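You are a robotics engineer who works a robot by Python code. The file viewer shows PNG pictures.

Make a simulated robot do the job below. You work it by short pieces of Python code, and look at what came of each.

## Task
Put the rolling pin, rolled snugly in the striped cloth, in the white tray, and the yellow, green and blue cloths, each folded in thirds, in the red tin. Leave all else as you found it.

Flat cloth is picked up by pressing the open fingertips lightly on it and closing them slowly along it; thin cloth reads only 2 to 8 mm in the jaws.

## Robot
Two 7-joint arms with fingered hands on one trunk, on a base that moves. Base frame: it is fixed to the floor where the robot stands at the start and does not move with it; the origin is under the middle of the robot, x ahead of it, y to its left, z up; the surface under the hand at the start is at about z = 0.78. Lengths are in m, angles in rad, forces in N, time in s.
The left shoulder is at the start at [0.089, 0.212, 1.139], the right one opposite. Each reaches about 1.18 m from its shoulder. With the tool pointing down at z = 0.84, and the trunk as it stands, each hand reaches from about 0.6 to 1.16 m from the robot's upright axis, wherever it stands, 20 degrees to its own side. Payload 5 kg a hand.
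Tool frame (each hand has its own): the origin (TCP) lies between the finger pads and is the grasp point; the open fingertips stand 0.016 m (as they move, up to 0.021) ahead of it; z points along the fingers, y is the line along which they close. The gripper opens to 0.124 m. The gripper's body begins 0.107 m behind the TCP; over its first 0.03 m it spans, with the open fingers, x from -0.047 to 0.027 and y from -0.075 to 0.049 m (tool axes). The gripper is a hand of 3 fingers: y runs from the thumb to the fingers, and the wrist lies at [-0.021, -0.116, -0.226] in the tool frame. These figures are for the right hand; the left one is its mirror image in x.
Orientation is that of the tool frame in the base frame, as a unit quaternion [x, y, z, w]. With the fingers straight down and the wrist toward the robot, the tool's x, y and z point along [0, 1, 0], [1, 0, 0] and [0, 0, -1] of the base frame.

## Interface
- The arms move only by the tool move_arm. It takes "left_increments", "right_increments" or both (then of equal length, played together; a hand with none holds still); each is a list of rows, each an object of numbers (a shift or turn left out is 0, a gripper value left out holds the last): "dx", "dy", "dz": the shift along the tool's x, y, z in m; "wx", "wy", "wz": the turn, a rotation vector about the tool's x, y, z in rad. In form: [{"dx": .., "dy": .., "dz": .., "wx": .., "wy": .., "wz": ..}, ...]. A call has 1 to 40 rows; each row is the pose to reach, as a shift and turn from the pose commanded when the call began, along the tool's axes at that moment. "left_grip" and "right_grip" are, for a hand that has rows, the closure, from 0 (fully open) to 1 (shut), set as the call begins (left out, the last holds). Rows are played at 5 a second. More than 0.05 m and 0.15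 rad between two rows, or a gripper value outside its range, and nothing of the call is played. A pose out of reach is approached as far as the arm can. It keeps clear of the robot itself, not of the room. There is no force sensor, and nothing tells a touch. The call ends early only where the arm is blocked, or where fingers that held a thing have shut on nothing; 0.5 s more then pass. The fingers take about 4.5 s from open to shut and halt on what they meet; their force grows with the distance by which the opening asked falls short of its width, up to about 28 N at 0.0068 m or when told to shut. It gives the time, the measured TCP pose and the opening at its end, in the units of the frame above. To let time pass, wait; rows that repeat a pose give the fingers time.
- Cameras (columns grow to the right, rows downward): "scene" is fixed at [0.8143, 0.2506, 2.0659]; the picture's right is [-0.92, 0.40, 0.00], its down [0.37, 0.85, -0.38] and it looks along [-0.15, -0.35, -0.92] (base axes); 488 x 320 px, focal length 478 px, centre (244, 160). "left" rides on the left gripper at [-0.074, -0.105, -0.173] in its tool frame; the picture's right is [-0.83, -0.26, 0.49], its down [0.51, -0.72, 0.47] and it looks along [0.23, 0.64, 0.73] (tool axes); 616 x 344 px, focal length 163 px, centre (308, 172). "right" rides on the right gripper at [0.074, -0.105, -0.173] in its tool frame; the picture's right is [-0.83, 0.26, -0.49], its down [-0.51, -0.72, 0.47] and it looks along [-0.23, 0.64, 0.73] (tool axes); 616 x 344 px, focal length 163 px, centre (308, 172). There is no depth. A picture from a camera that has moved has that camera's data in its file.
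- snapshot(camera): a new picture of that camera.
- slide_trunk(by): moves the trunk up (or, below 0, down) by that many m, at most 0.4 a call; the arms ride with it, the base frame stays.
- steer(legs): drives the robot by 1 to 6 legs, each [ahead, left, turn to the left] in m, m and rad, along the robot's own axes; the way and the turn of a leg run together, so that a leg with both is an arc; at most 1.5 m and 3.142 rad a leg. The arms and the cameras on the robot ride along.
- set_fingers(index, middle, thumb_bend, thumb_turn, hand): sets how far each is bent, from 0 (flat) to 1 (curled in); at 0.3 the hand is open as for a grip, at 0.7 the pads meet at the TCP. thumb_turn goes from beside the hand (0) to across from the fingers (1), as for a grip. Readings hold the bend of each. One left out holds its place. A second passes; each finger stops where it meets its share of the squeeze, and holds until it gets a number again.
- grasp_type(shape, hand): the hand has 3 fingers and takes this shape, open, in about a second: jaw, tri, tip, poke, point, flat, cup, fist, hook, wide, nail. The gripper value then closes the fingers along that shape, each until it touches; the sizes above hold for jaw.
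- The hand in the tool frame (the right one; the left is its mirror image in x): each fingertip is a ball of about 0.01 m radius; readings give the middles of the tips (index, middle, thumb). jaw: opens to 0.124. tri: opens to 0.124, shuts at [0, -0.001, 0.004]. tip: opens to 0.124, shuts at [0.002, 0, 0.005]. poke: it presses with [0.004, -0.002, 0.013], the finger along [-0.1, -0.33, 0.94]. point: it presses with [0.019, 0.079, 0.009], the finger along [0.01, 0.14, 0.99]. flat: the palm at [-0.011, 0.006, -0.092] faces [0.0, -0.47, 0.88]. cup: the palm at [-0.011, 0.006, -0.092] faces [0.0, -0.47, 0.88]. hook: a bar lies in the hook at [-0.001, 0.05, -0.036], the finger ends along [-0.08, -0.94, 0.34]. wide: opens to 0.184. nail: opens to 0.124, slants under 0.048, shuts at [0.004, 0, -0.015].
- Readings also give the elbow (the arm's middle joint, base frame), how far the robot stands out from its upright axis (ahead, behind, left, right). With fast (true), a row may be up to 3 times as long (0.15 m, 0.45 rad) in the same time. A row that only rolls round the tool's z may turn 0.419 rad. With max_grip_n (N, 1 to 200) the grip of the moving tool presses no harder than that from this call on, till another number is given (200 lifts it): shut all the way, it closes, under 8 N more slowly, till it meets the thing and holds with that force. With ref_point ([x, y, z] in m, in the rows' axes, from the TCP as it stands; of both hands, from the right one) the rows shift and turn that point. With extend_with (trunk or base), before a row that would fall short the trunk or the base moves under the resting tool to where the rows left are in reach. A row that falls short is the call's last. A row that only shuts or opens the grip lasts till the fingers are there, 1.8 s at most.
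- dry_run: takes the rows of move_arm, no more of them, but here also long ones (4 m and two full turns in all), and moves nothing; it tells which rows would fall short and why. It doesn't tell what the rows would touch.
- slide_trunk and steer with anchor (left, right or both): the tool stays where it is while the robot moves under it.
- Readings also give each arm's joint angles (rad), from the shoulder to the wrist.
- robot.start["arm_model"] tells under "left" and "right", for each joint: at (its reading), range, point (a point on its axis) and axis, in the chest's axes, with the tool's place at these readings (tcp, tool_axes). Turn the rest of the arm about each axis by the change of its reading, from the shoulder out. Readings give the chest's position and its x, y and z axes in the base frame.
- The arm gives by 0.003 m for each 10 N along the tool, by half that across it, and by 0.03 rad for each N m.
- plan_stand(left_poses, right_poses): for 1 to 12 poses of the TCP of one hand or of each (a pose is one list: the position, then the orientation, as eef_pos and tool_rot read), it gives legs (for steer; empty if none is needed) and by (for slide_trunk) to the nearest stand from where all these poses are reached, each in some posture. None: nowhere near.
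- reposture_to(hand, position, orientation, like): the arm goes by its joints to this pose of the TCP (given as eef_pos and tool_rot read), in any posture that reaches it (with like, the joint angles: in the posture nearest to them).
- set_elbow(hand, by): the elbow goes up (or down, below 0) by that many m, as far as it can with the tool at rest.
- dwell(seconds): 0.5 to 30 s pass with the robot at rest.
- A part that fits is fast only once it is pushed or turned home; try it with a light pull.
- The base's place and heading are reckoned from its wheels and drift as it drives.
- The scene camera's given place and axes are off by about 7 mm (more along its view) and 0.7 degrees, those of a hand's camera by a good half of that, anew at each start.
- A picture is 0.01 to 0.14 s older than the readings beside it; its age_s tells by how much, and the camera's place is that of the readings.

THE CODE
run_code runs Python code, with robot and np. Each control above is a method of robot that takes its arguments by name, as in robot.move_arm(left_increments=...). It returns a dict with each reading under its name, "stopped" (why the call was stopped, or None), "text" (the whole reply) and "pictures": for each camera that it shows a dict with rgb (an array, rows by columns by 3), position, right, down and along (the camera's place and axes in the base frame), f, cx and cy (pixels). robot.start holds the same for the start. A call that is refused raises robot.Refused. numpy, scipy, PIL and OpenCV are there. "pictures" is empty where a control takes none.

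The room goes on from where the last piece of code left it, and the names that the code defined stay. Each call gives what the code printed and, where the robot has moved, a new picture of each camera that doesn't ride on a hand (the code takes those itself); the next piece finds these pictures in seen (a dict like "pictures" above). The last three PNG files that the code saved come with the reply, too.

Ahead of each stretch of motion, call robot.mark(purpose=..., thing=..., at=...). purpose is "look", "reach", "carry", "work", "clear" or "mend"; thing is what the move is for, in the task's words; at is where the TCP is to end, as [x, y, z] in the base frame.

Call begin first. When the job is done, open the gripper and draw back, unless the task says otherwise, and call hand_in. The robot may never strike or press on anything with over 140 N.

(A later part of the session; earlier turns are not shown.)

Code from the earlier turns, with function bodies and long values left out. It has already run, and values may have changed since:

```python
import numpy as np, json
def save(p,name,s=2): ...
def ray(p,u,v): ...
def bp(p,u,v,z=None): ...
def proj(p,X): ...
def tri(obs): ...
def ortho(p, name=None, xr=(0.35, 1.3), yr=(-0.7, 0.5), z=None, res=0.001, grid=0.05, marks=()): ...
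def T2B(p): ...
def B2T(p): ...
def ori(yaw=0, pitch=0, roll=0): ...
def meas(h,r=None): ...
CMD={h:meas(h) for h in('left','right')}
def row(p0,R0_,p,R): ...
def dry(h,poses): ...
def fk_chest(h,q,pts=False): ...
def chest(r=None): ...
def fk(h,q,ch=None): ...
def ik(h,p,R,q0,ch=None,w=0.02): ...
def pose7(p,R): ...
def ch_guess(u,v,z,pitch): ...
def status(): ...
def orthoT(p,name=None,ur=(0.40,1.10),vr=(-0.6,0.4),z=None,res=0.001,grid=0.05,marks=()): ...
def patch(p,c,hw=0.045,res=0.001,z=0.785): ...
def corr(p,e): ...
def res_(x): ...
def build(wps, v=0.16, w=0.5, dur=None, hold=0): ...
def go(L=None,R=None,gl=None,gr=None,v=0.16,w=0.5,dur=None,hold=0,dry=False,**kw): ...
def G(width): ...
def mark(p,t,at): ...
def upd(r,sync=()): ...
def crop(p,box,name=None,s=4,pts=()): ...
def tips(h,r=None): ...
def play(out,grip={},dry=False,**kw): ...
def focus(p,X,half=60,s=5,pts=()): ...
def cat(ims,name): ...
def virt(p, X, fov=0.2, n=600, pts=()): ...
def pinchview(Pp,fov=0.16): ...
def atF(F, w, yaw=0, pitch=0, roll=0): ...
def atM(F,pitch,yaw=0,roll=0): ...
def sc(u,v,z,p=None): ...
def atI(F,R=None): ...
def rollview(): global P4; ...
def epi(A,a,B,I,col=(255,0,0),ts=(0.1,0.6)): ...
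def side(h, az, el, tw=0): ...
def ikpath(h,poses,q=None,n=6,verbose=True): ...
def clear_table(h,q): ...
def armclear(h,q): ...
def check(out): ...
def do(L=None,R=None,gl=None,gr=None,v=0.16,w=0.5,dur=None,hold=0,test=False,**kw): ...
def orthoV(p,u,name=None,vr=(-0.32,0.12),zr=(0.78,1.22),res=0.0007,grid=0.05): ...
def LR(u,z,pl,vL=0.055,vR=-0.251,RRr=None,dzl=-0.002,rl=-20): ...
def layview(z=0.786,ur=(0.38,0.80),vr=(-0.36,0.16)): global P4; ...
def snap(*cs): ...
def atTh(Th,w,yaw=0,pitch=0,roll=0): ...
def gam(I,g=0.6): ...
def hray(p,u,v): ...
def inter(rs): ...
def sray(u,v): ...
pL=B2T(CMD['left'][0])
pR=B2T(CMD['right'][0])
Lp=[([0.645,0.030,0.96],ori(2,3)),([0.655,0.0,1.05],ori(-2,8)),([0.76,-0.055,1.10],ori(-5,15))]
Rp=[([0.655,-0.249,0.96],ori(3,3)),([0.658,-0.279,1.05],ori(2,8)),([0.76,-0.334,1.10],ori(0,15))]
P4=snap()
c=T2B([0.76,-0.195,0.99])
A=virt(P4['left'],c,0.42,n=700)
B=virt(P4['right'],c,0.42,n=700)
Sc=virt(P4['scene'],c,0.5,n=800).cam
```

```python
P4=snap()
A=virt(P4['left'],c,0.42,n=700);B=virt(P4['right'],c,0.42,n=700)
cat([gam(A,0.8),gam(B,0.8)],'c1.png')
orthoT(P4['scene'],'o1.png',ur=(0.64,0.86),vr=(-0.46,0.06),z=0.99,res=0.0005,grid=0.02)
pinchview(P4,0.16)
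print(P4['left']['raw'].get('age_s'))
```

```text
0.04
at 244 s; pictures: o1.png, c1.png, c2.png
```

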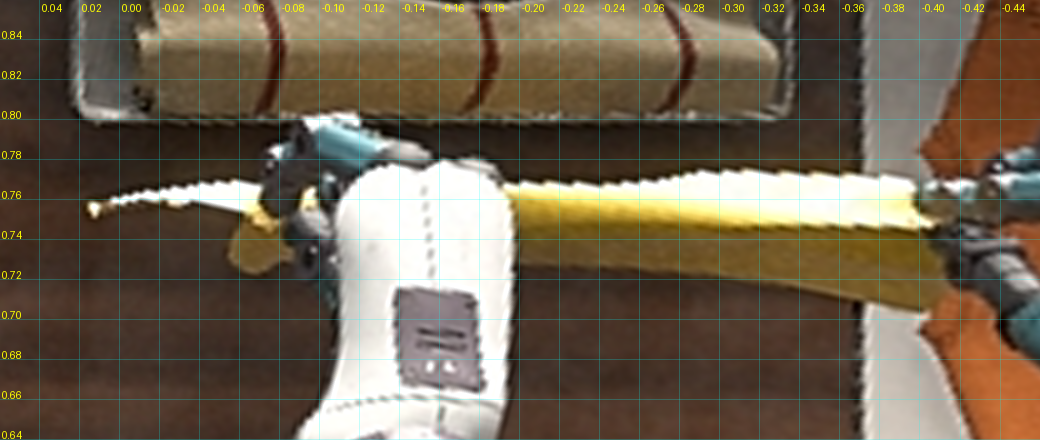

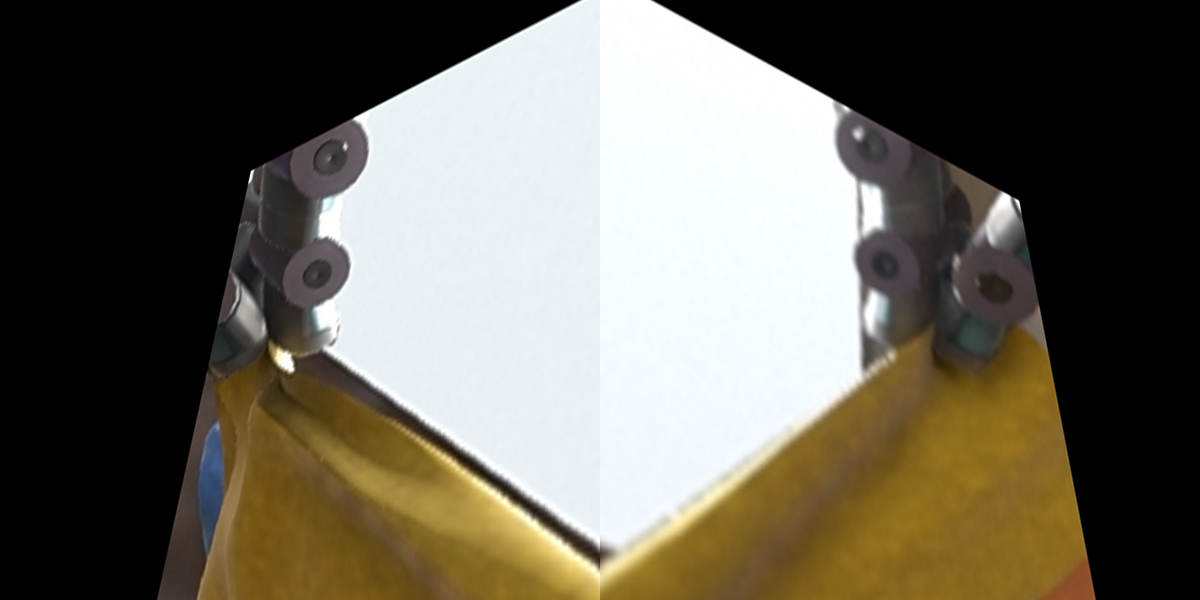

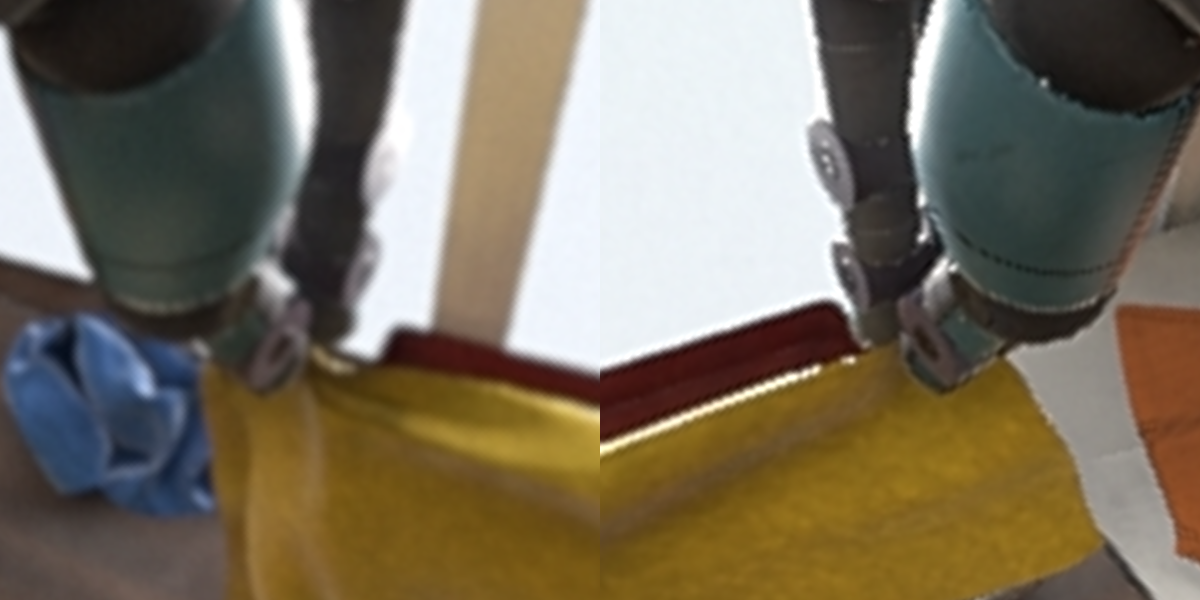

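```python
vL,vR=-0.080,-0.361
Lp=[([0.86,-0.073,1.098],ori(-4,33)),([0.935,vL,1.060],ori(-4,50))]
Rp=[([0.86,-0.353,1.105],ori(0,33)),([0.938,vR,1.070],ori(0,50))]
do(L=Lp,R=Rp,dur=[0.9,1.0])
status()
P4=snap()
c=T2B([0.94,-0.22,0.95])
A=virt(P4['left'],c,0.45,n=700);B=virt(P4['right'],c,0.45,n=700)
cat([gam(A,0.8),gam(B,0.8)],'c1.png')
orthoT(P4['scene'],'o1.png',ur=(0.80,1.10),vr=(-0.52,0.04),z=0.96,res=0.0005,grid=0.02)
orthoT(P4['scene'],'o2.png',ur=(0.80,1.10),vr=(-0.52,0.04),z=0.83,res=0.0005,grid=0.02)
```

```text
10 rows: every row is in reach
  left clearance 0.160 ik err 0.000 q_end [ 1.47  0.4  -0.95  1.52 -0.23 -0.87  1.13]
  right clearance 0.256 ik err 0.000 q_end [ 1.69  0.81 -1.27  1.56 -0.13 -0.7   1.46]
left T [ 0.9369 -0.0798  1.0567] err(T) [ 1.9  0.2 -3.3] rot err [0.005 0.    0.002] w 0.0 q [1.471, 0.398, -0.946, 1.518, -0.23, -0.864, 1.124] elbow [0.393 0.267 1.005]
right T [ 0.9376 -0.3602  1.0683] err(T) [-0.4  0.8 -1.7] rot err [0.002 0.006 0.001] w 0.0 q [1.709, 0.817, -1.299, 1.56, -0.129, -0.702, 1.487] elbow [ 0.331 -0.641  1.126]
t 247.1
at 248 s; pictures: scene, c1.png, o1.png, o2.png
```

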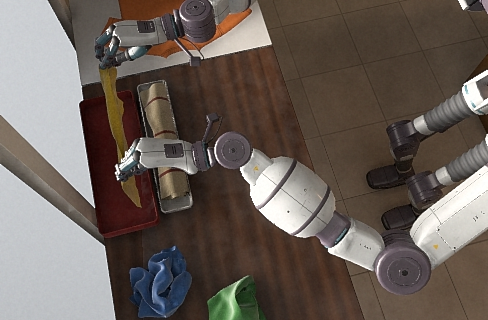

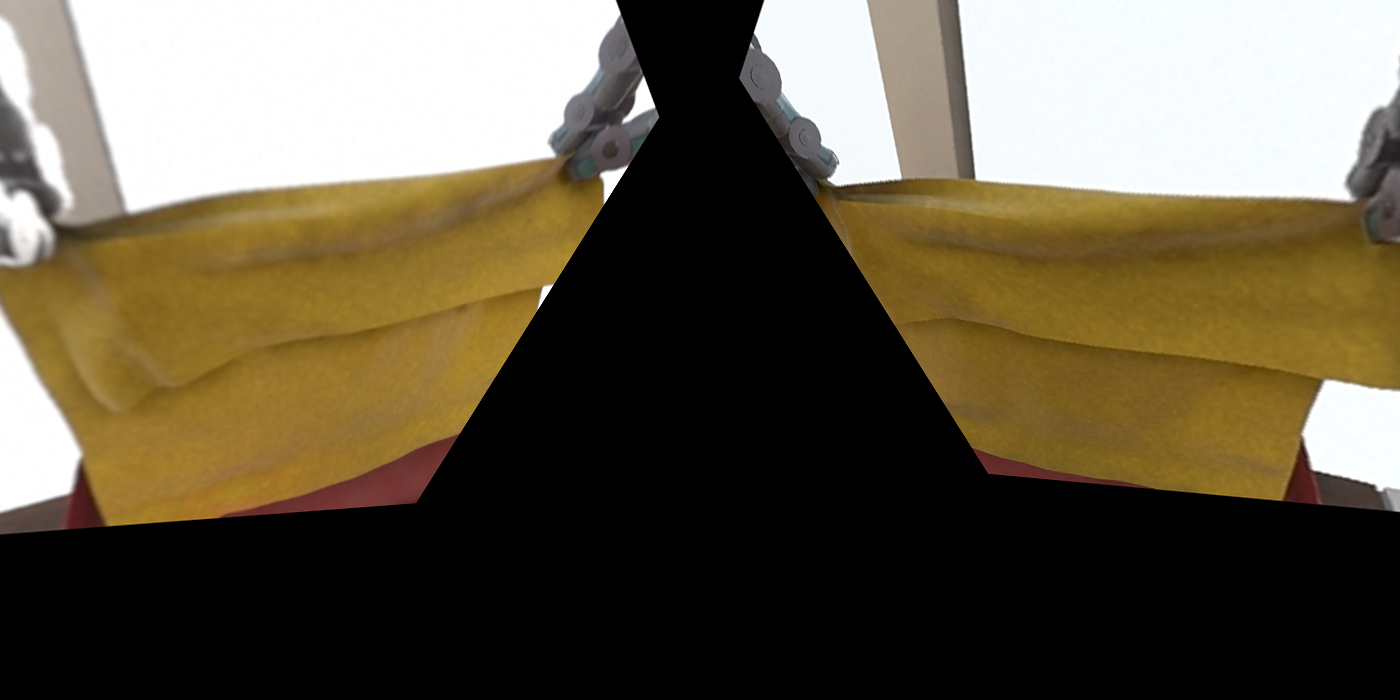

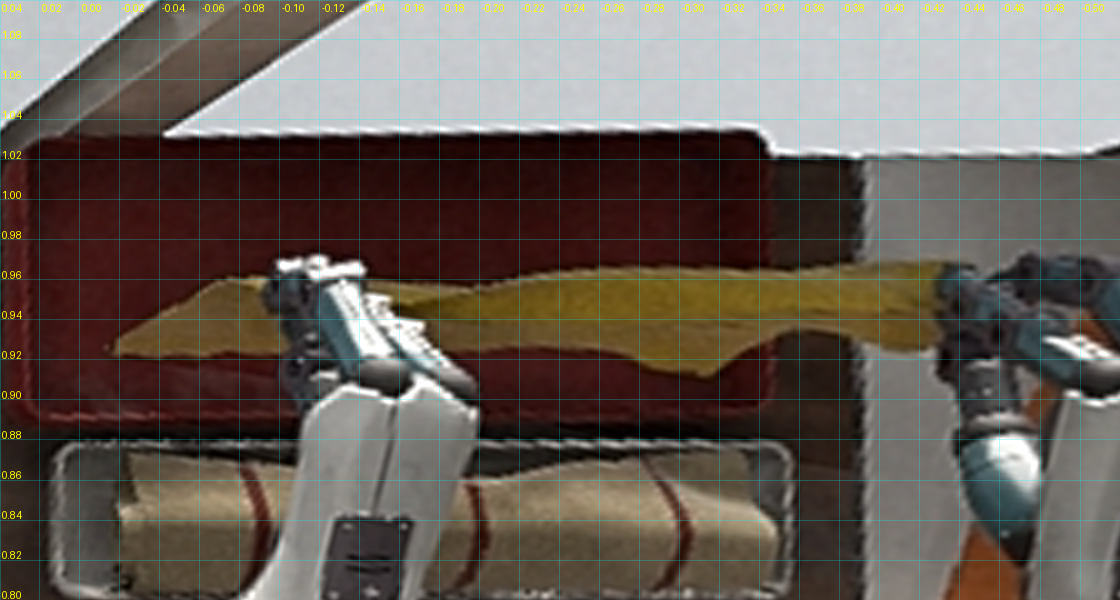

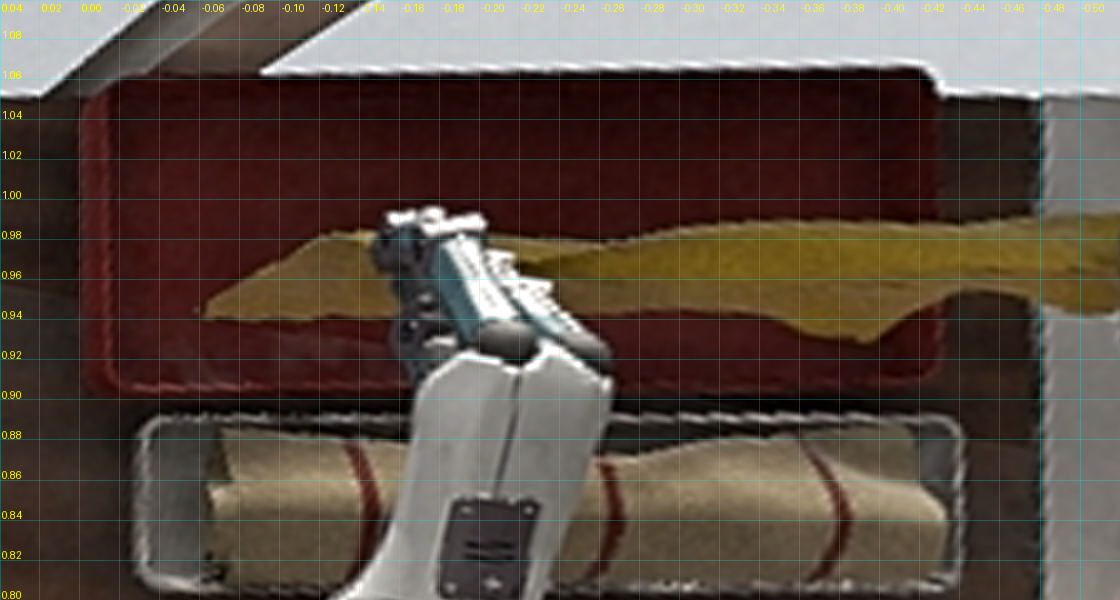

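```python
vL,vR=-0.072,-0.353
path=[(0.930,1.035),(0.924,1.010),(0.950,0.992),(0.992,0.950),(1.029,0.908)]
Lp=[([u-0.002,vL,z-0.009],ori(-4,51)) for u,z in path];Rp=[([u+0.003,vR,z],ori(0,51)) for u,z in path]
mark('work','yellow cloth',Rp[-1][0])
do(L=Lp,R=Rp,dur=[0.5,0.45,0.45,0.6,0.7])
status()
def tinview(z=0.79):
    global P4,A,B
    P4=snap()
    c=T2B([0.99,-0.22,0.84])
    A=virt(P4['left'],c,0.45,n=700);B=virt(P4['right'],c,0.45,n=700)
    cat([gam(A,0.7),gam(B,0.7)],'c1.png')
    gam(orthoT(P4['scene'],None,ur=(0.86,1.10),vr=(-0.50,0.04),z=z,res=0.0004,grid=0.02),0.8).save('o1.png')
tinview()
```

```text
14 rows: every row is in reach
  left clearance 0.083 ik err 0.000 q_end [ 1.41  0.21 -0.89  1.   -0.68 -0.5   1.46]
  right clearance 0.109 ik err 0.000 q_end [ 1.54  0.53 -1.2   1.04 -0.63 -0.45  1.82]
left T [ 1.0279 -0.0726  0.8961] err(T) [ 0.9 -0.6 -2.9] rot err [ 0.005 -0.002 -0.005] w 0.0 q [1.401, 0.206, -0.885, 0.991, -0.689, -0.492, 1.468] elbow [0.394 0.179 0.966]
right T [ 1.0316 -0.3516  0.9059] err(T) [-0.4  1.4 -2.1] rot err [ 0.003  0.003 -0.003] w 0.0 q [1.539, 0.534, -1.201, 1.037, -0.634, -0.45, 1.824] elbow [ 0.377 -0.531  1.037]
t 251.4
at 252 s; pictures: scene, c1.png, o1.png
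```

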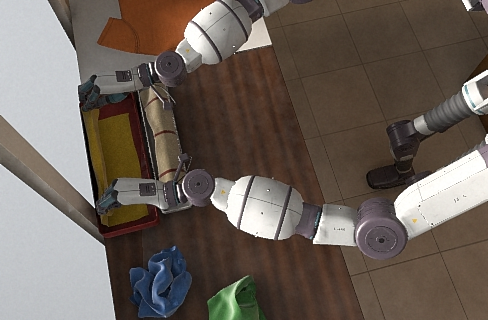

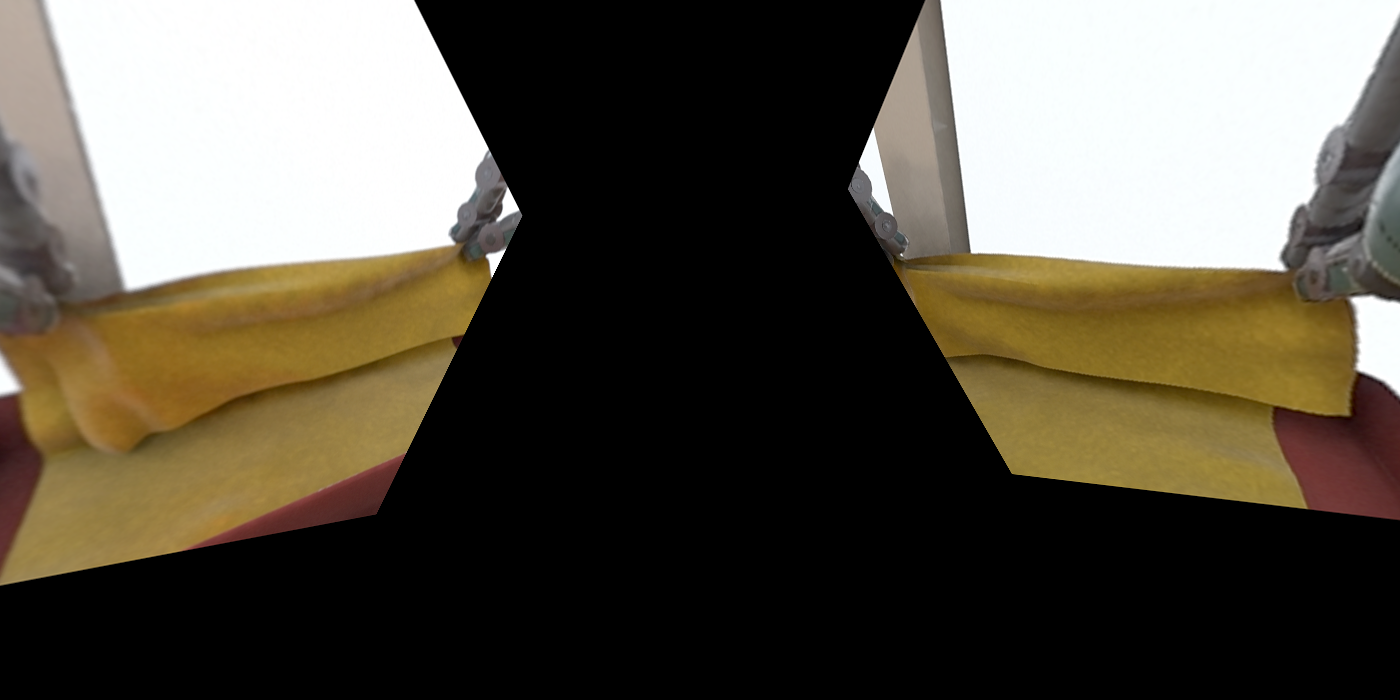

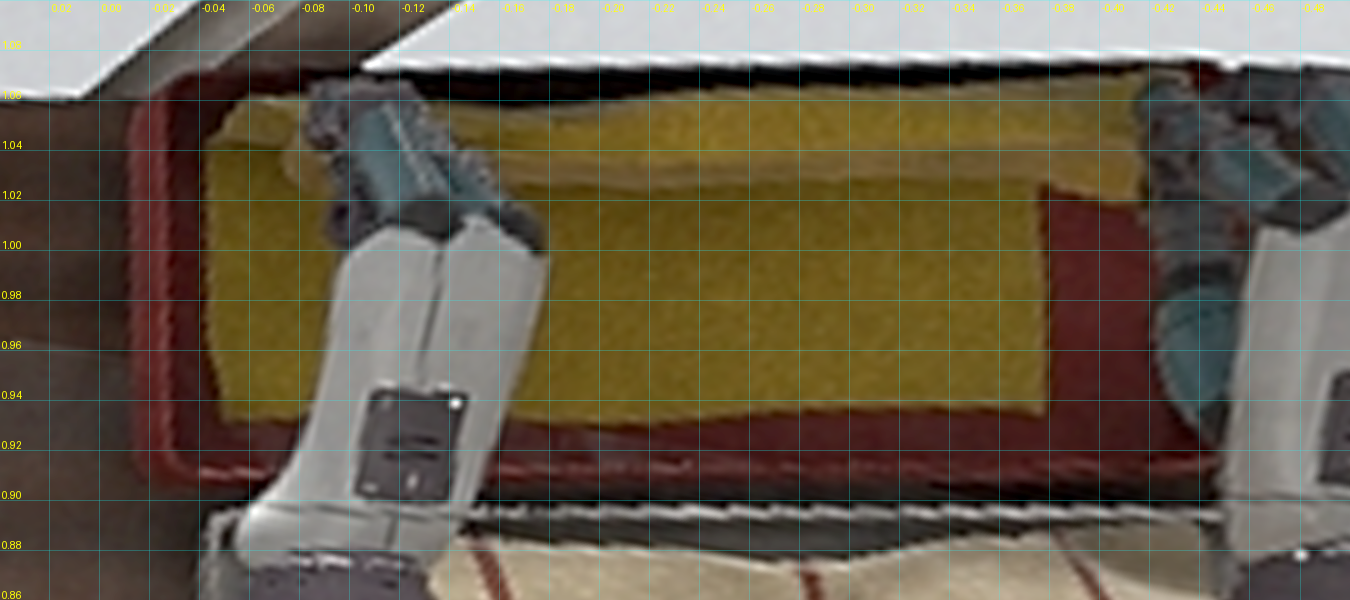

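```python
path=[(1.022,0.896,51),(0.992,0.878,44),(0.967,0.848,31),(0.954,0.826,19)]
Lp=[([u-0.001,vL+0.002*(i+1),z-(0.007,0.004,0.002,0.0)[i]],ori(-4,p)) for i,(u,z,p) in enumerate(path)];Rp=[([u+0.002,vR+0.002*(i+1),z],ori(0,p)) for i,(u,z,p) in enumerate(path)]
mark('work','yellow cloth',Rp[-1][0])
do(L=Lp,R=Rp,dur=[0.4,0.55,0.6,0.6])
status()
tinview(0.80)
```

```text
11 rows: every row is in reach
  left clearance 0.073 ik err 0.000 q_end [ 1.51  0.32 -1.09  1.12  0.29 -0.84  0.88]
  right clearance 0.096 ik err 0.000 q_end [ 1.8   0.61 -1.64  1.15  0.55 -0.59  1.15]
left T [ 0.9537 -0.064   0.8227] err(T) [ 0.7  0.  -3.3] rot err [0.    0.002 0.003] w 0.0 q [1.517, 0.316, -1.101, 1.114, 0.3, -0.833, 0.885] elbow [0.411 0.226 1.014]
right T [ 0.9555 -0.3438  0.8248] err(T) [-0.5  1.2 -1.2] rot err [-0.002  0.006 -0.002] w 0.0 q [1.794, 0.607, -1.644, 1.15, 0.55, -0.581, 1.162] elbow [ 0.395 -0.56   1.128]
t 254.9
at 255 s; pictures: scene, c1.png, o1.png
```

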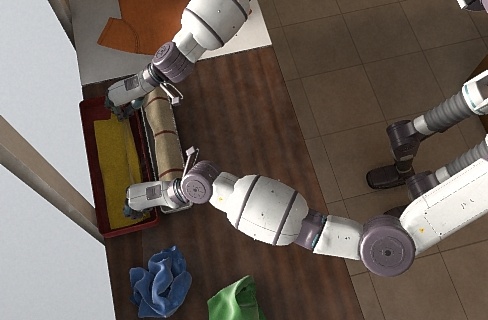

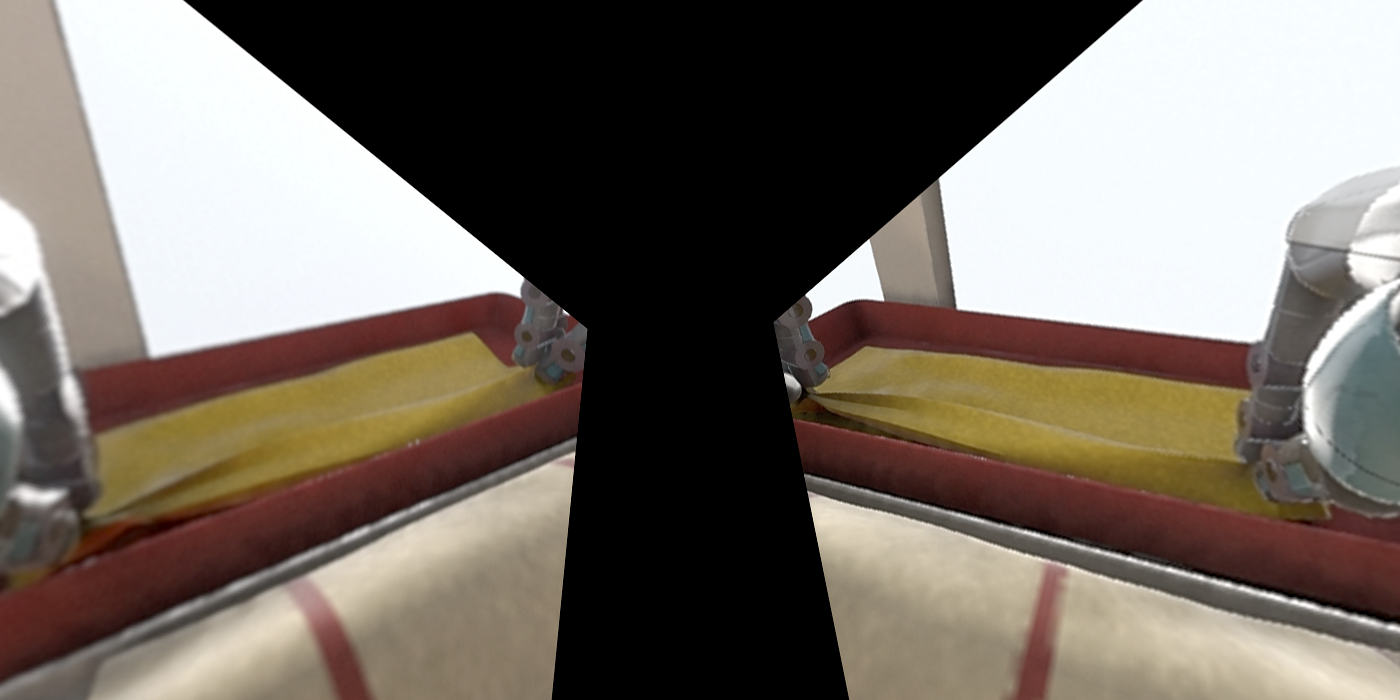

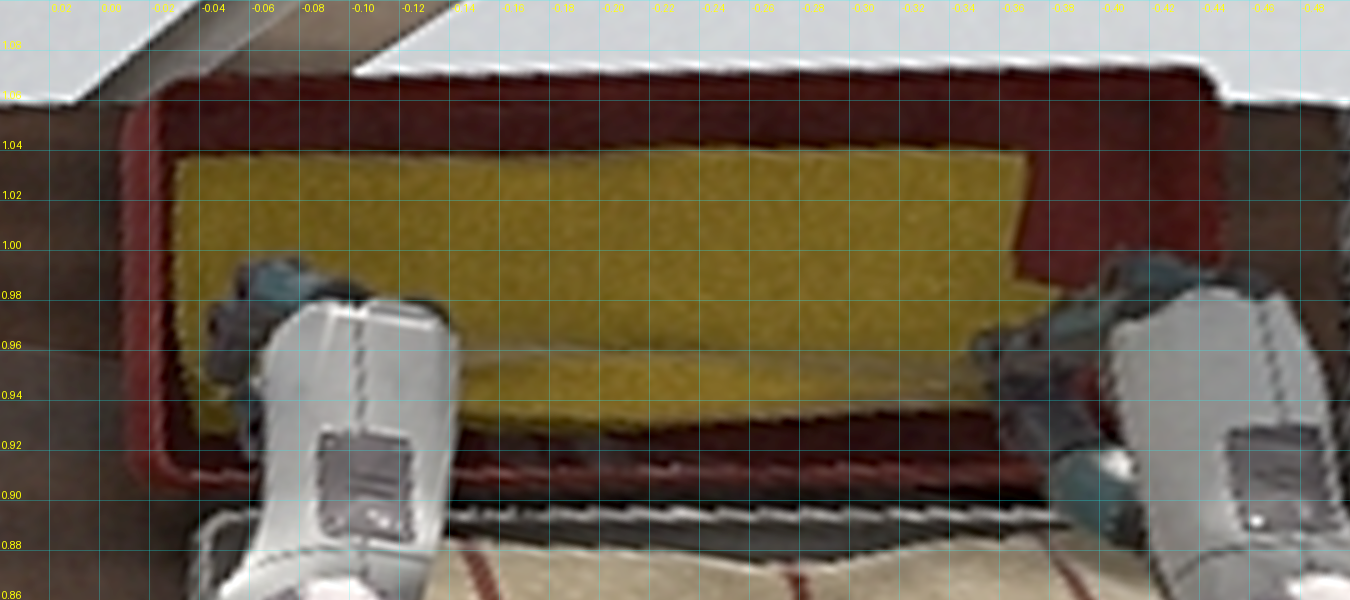

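```python
cat([gam(virt(P4['left'],T2B([0.96,-0.33,0.805]),0.2,n=700),0.7),gam(virt(P4['right'],T2B([0.96,-0.33,0.805]),0.2,n=700),0.7)],'c1.png')
cat([gam(virt(P4['left'],T2B([0.96,-0.09,0.805]),0.2,n=700),0.7),gam(virt(P4['right'],T2B([0.96,-0.09,0.805]),0.2,n=700),0.7)],'c2.png')
cat([gam(virt(P4['scene'],T2B([0.98,-0.06,0.80]),0.18,n=700),0.7),gam(virt(P4['scene'],T2B([0.98,-0.35,0.80]),0.18,n=700),0.7)],'c3.png')
print(B2T(P4['left']['position']),B2T(P4['right']['position']))
```

```text
[ 0.79410518 -0.12314883  0.95072688] [ 0.79939265 -0.27277011  0.95481123]
at 255 s; pictures: c1.png, c2.png, c3.png
```

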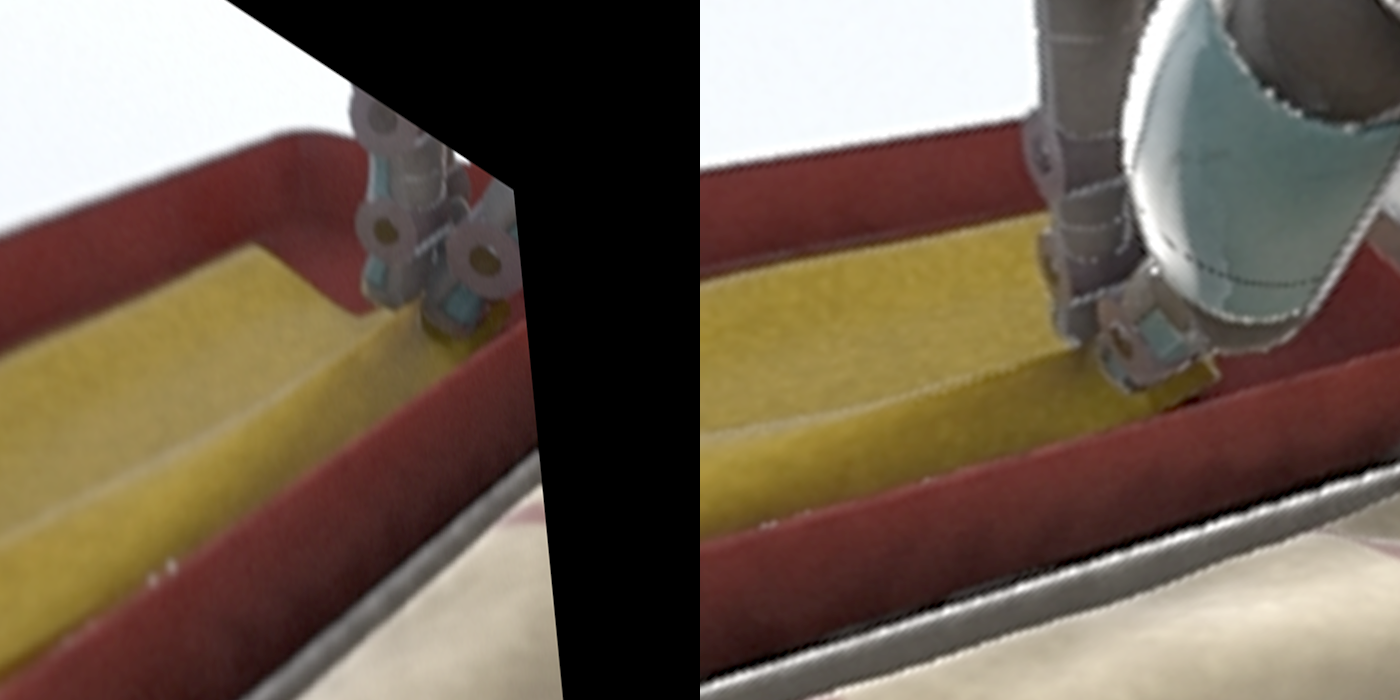

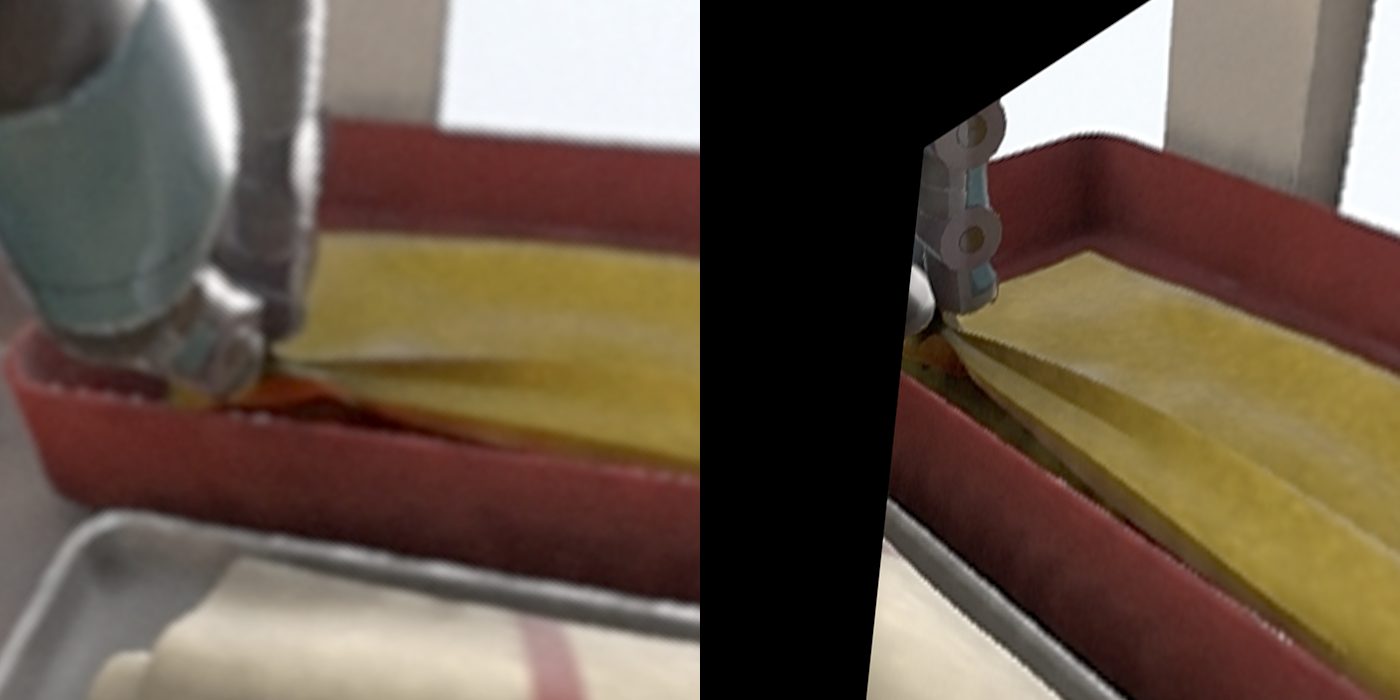

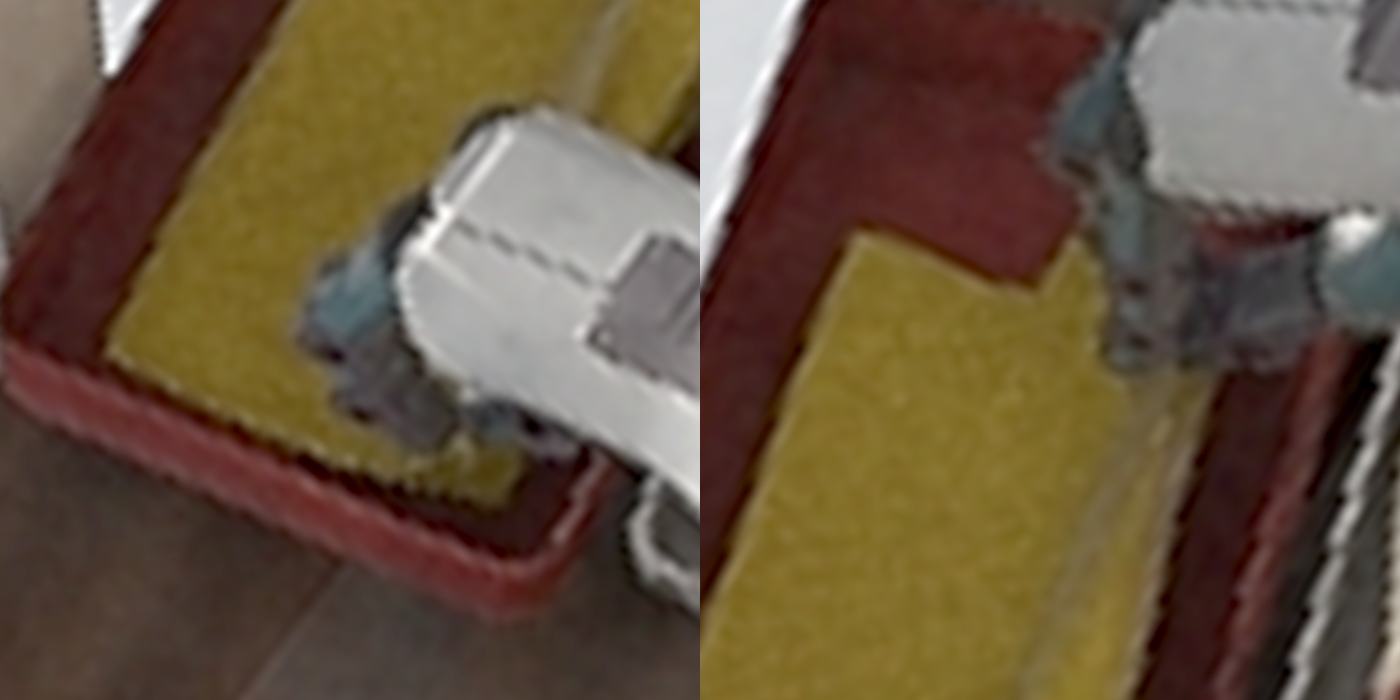

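```python
Lp=[([0.975,-0.066,0.858],ori(-4,34)),([1.008,-0.067,0.893],ori(-4,48)),([1.028,-0.068,0.899],ori(-4,53)),([1.027,-0.068,0.890],ori(-4,53))]
Rp=[([0.977,-0.347,0.862],ori(0,34)),([1.011,-0.348,0.899],ori(0,48)),([1.036,-0.349,0.902],ori(0,54)),([1.035,-0.349,0.880],ori(0,54))]
mark('mend','yellow cloth',Rp[-1][0])
do(L=Lp,R=Rp,dur=[0.55,0.6,0.45,0.45])
status()
tinview(0.795)
```

```text
11 rows: every row is in reach
  left clearance 0.067 ik err 0.000 q_end [ 1.38  0.2  -0.85  0.98 -0.83 -0.47  1.56]
  right clearance 0.068 ik err 0.000 q_end [ 1.48  0.48 -1.14  0.96 -0.91 -0.44  2.02]
left T [ 1.0277 -0.0674  0.8866] err(T) [ 0.7  0.6 -3.4] rot err [ 0.009 -0.003  0.003] w 0.0 q [1.377, 0.197, -0.855, 0.969, -0.817, -0.457, 1.553] elbow [0.388 0.175 0.958]
right T [ 1.0346 -0.3471  0.878 ] err(T) [-0.4  1.9 -2. ] rot err [0.004 0.007 0.001] w 0.0 q [1.477, 0.48, -1.127, 0.956, -0.909, -0.431, 2.019] elbow [ 0.374 -0.508  1.01 ]
t 257.8
at 258 s; pictures: scene, c1.png, o1.png
```

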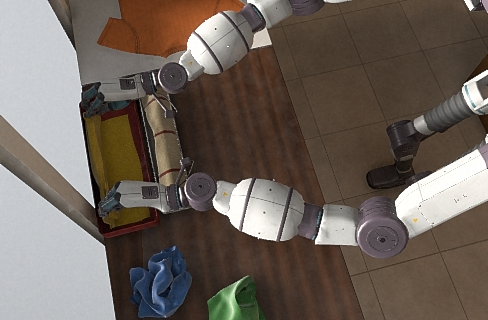

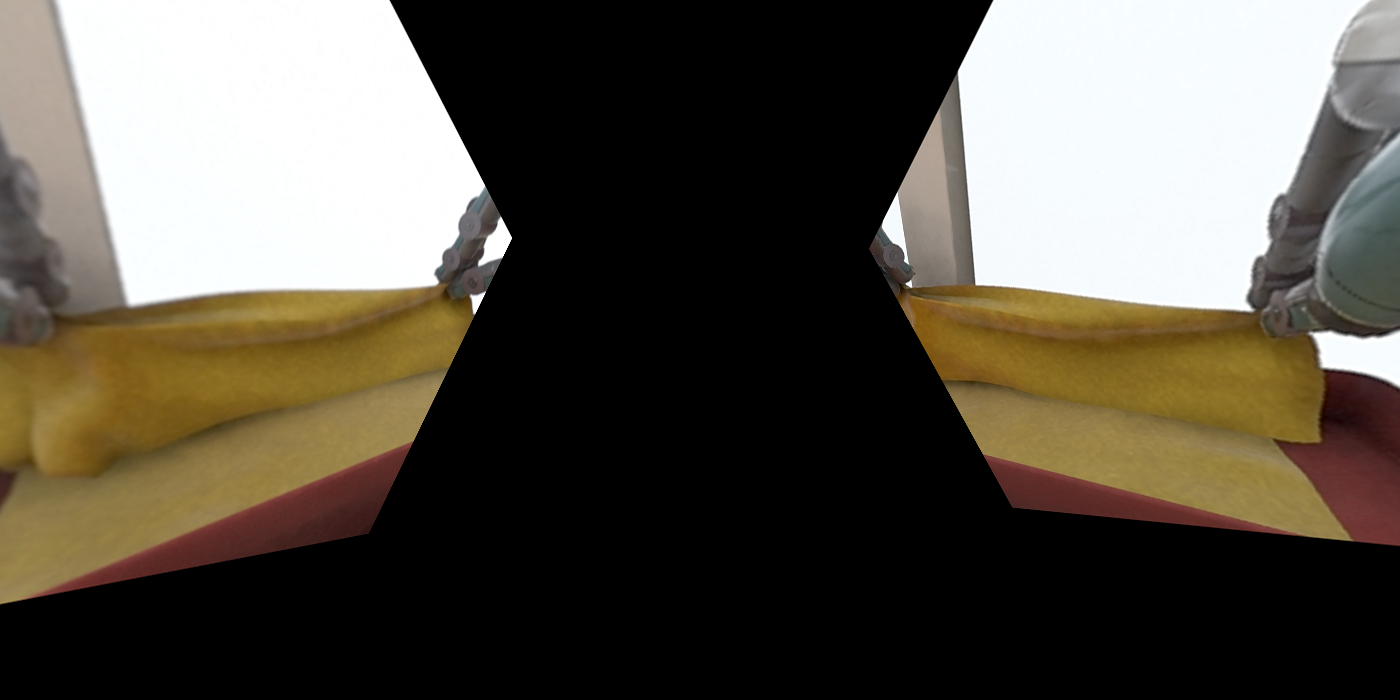

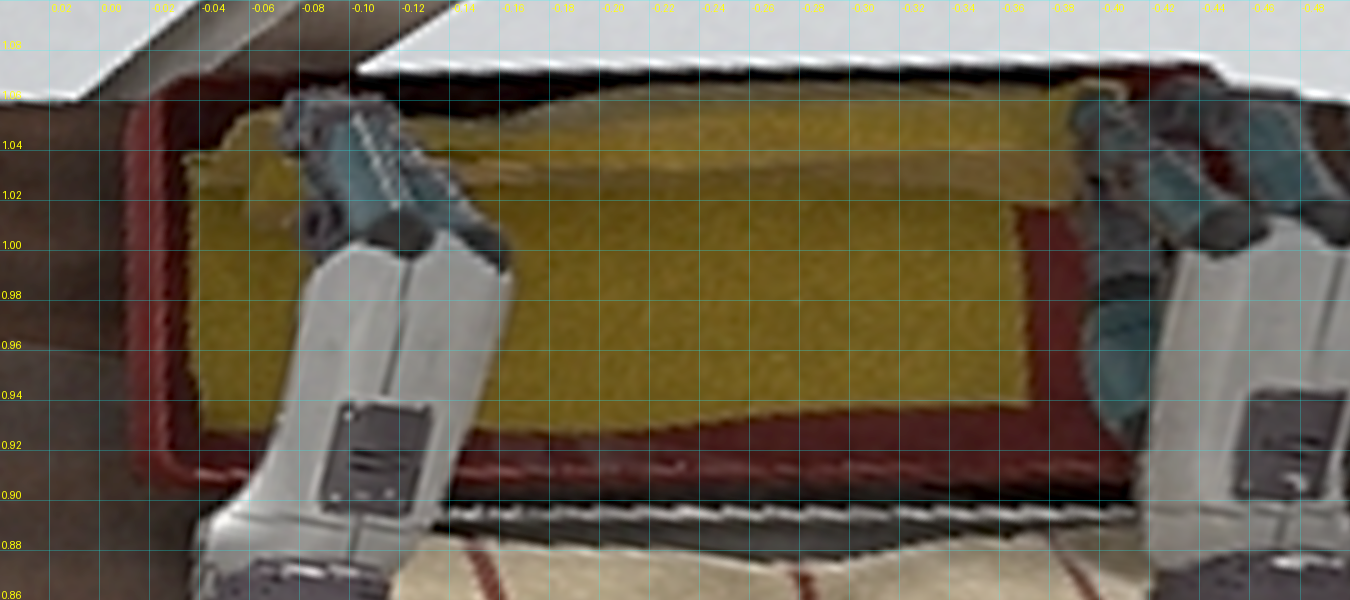

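```python
Lp=[([1.008,-0.068,0.888],ori(-4,51)),([0.988,-0.068,0.878],ori(-4,45)),([0.966,-0.068,0.853],ori(-4,33)),([0.952,-0.068,0.827],ori(-4,19))]
Rp=[([1.013,-0.349,0.8785],ori(0,52)),([0.993,-0.349,0.872],ori(0,46)),([0.969,-0.349,0.850],ori(0,34)),([0.953,-0.349,0.826],ori(0,19))]
mark('work','yellow cloth',Rp[-1][0])
do(L=Lp,R=Rp,dur=[0.45,0.4,0.55,0.6])
status()
tinview(0.795)
cat([gam(virt(P4['right'],T2B([0.96,-0.33,0.805]),0.2,n=700),0.7),gam(virt(P4['left'],T2B([0.96,-0.09,0.805]),0.2,n=700),0.7)],'c2.png')
```

```text
10 rows: every row is in reach
  left clearance 0.068 ik err 0.000 q_end [ 1.51  0.31 -1.08  1.12  0.29 -0.85  0.88]
  right clearance 0.070 ik err 0.000 q_end [ 1.8   0.62 -1.65  1.16  0.55 -0.59  1.16]
left T [ 0.9529 -0.0683  0.8239] err(T) [ 0.9 -0.3 -3.1] rot err [ 0.003 -0.003 -0.002] w 0.0 q [1.511, 0.307, -1.087, 1.115, 0.29, -0.841, 0.885] elbow [0.411 0.222 1.011]
right T [ 0.9525 -0.3477  0.8239] err(T) [-0.5  1.3 -2.1] rot err [-0.002  0.    -0.004] w 0.0 q [1.785, 0.618, -1.632, 1.164, 0.541, -0.59, 1.155] elbow [ 0.392 -0.564  1.126]
t 260.4
at 261 s; pictures: scene, c1.png, o1.png, c2.png
```

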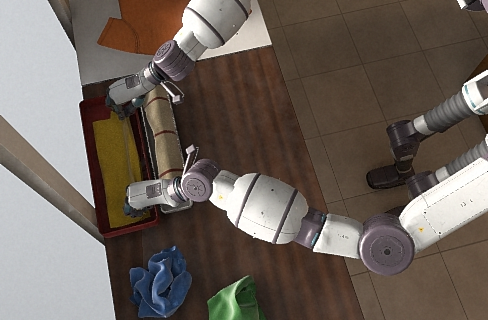

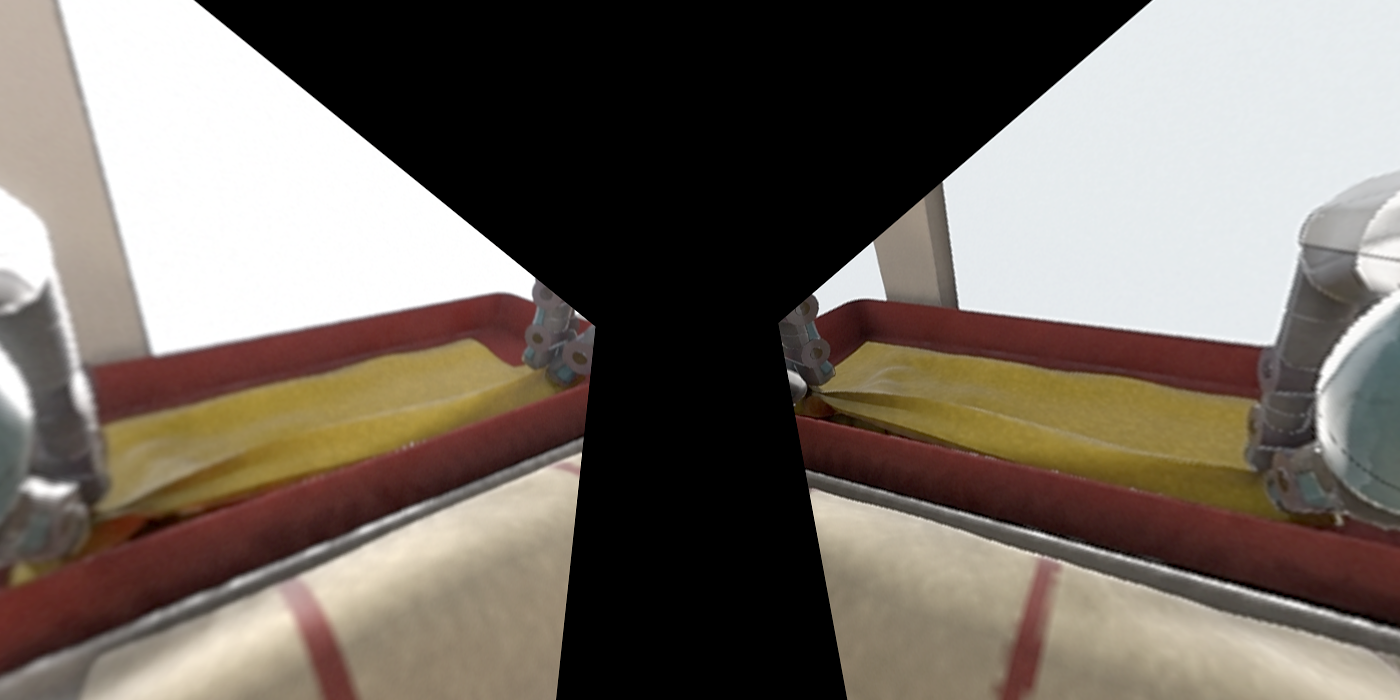

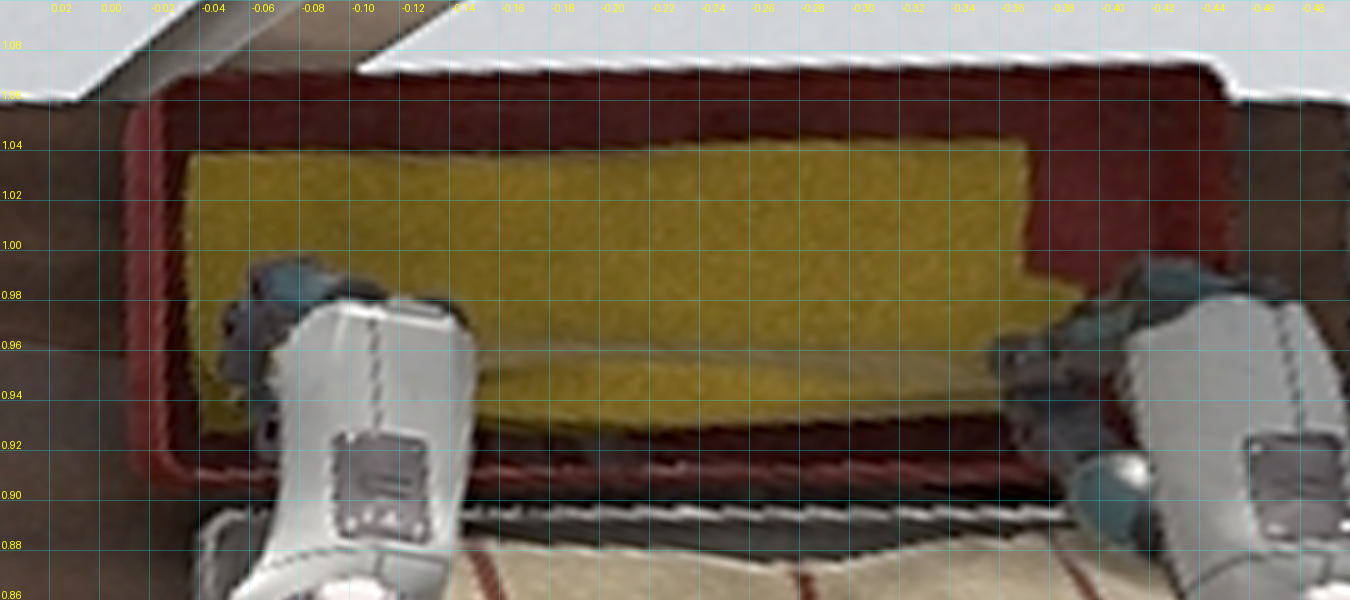

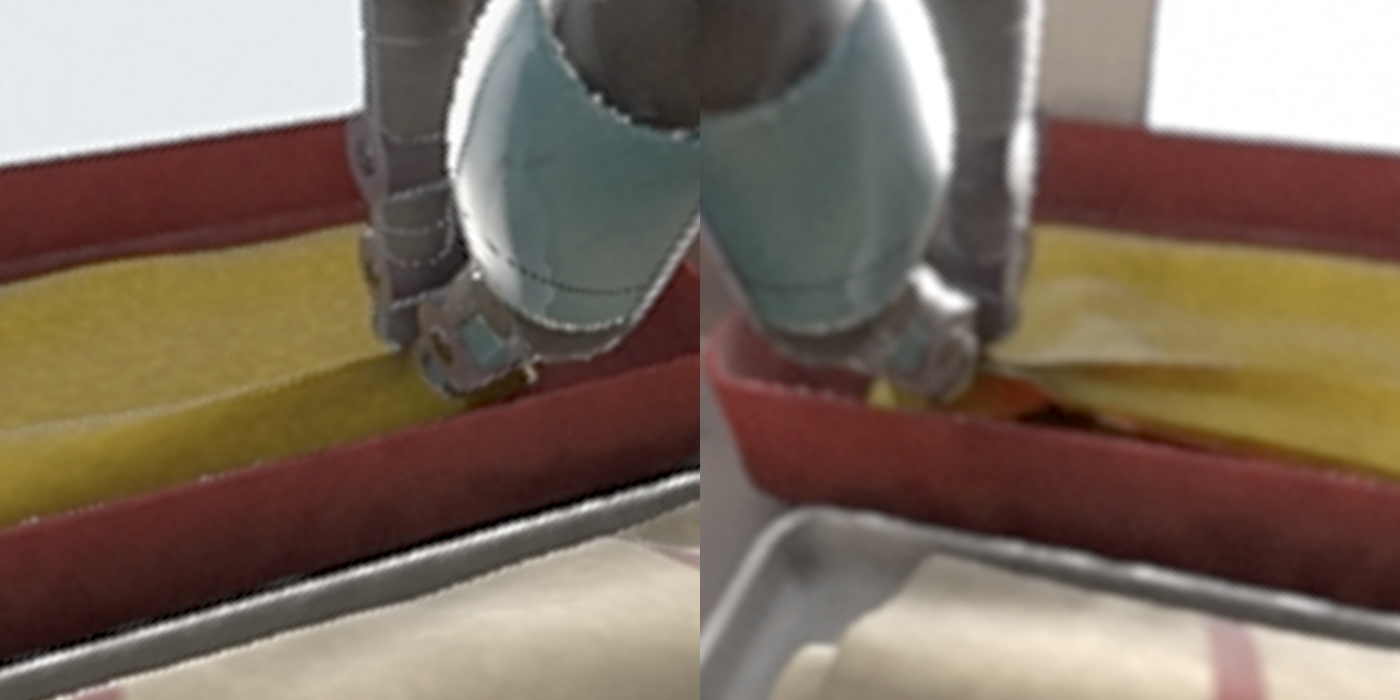

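```python
Lp=[([0.964,-0.068,0.846],ori(-4,31)),([0.978,-0.068,0.861],ori(-4,43))]
Rp=[([0.967,-0.349,0.843],ori(0,32)),([0.985,-0.349,0.857],ori(0,45))]
mark('mend','yellow cloth',Rp[-1][0])
do(L=Lp,R=Rp,dur=[0.5,0.55])
status()
tinview(0.795)
cat([gam(virt(P4['right'],T2B([0.98,-0.33,0.82]),0.2,n=700),0.7),gam(virt(P4['left'],T2B([0.98,-0.09,0.82]),0.2,n=700),0.7)],'c2.png')
```

```text
6 rows: every row is in reach
  left clearance 0.076 ik err 0.000 q_end [ 1.36  0.3  -0.95  1.17 -0.39 -0.62  1.26]
  right clearance 0.084 ik err 0.000 q_end [ 1.5   0.6  -1.25  1.17 -0.44 -0.52  1.69]
left T [ 0.9789 -0.0681  0.8573] err(T) [ 0.9 -0.1 -3.7] rot err [ 0.006  0.    -0.001] w 0.0 q [1.37, 0.298, -0.97, 1.162, -0.382, -0.621, 1.272] elbow [0.377 0.22  0.958]
right T [ 0.9843 -0.3473  0.8549] err(T) [-0.7  1.7 -2.1] rot err [ 0.007  0.003 -0.002] w 0.0 q [1.506, 0.606, -1.265, 1.175, -0.433, -0.522, 1.693] elbow [ 0.355 -0.56   1.03 ]
t 262.4
at 262 s; pictures: scene, c1.png, o1.png, c2.png
```

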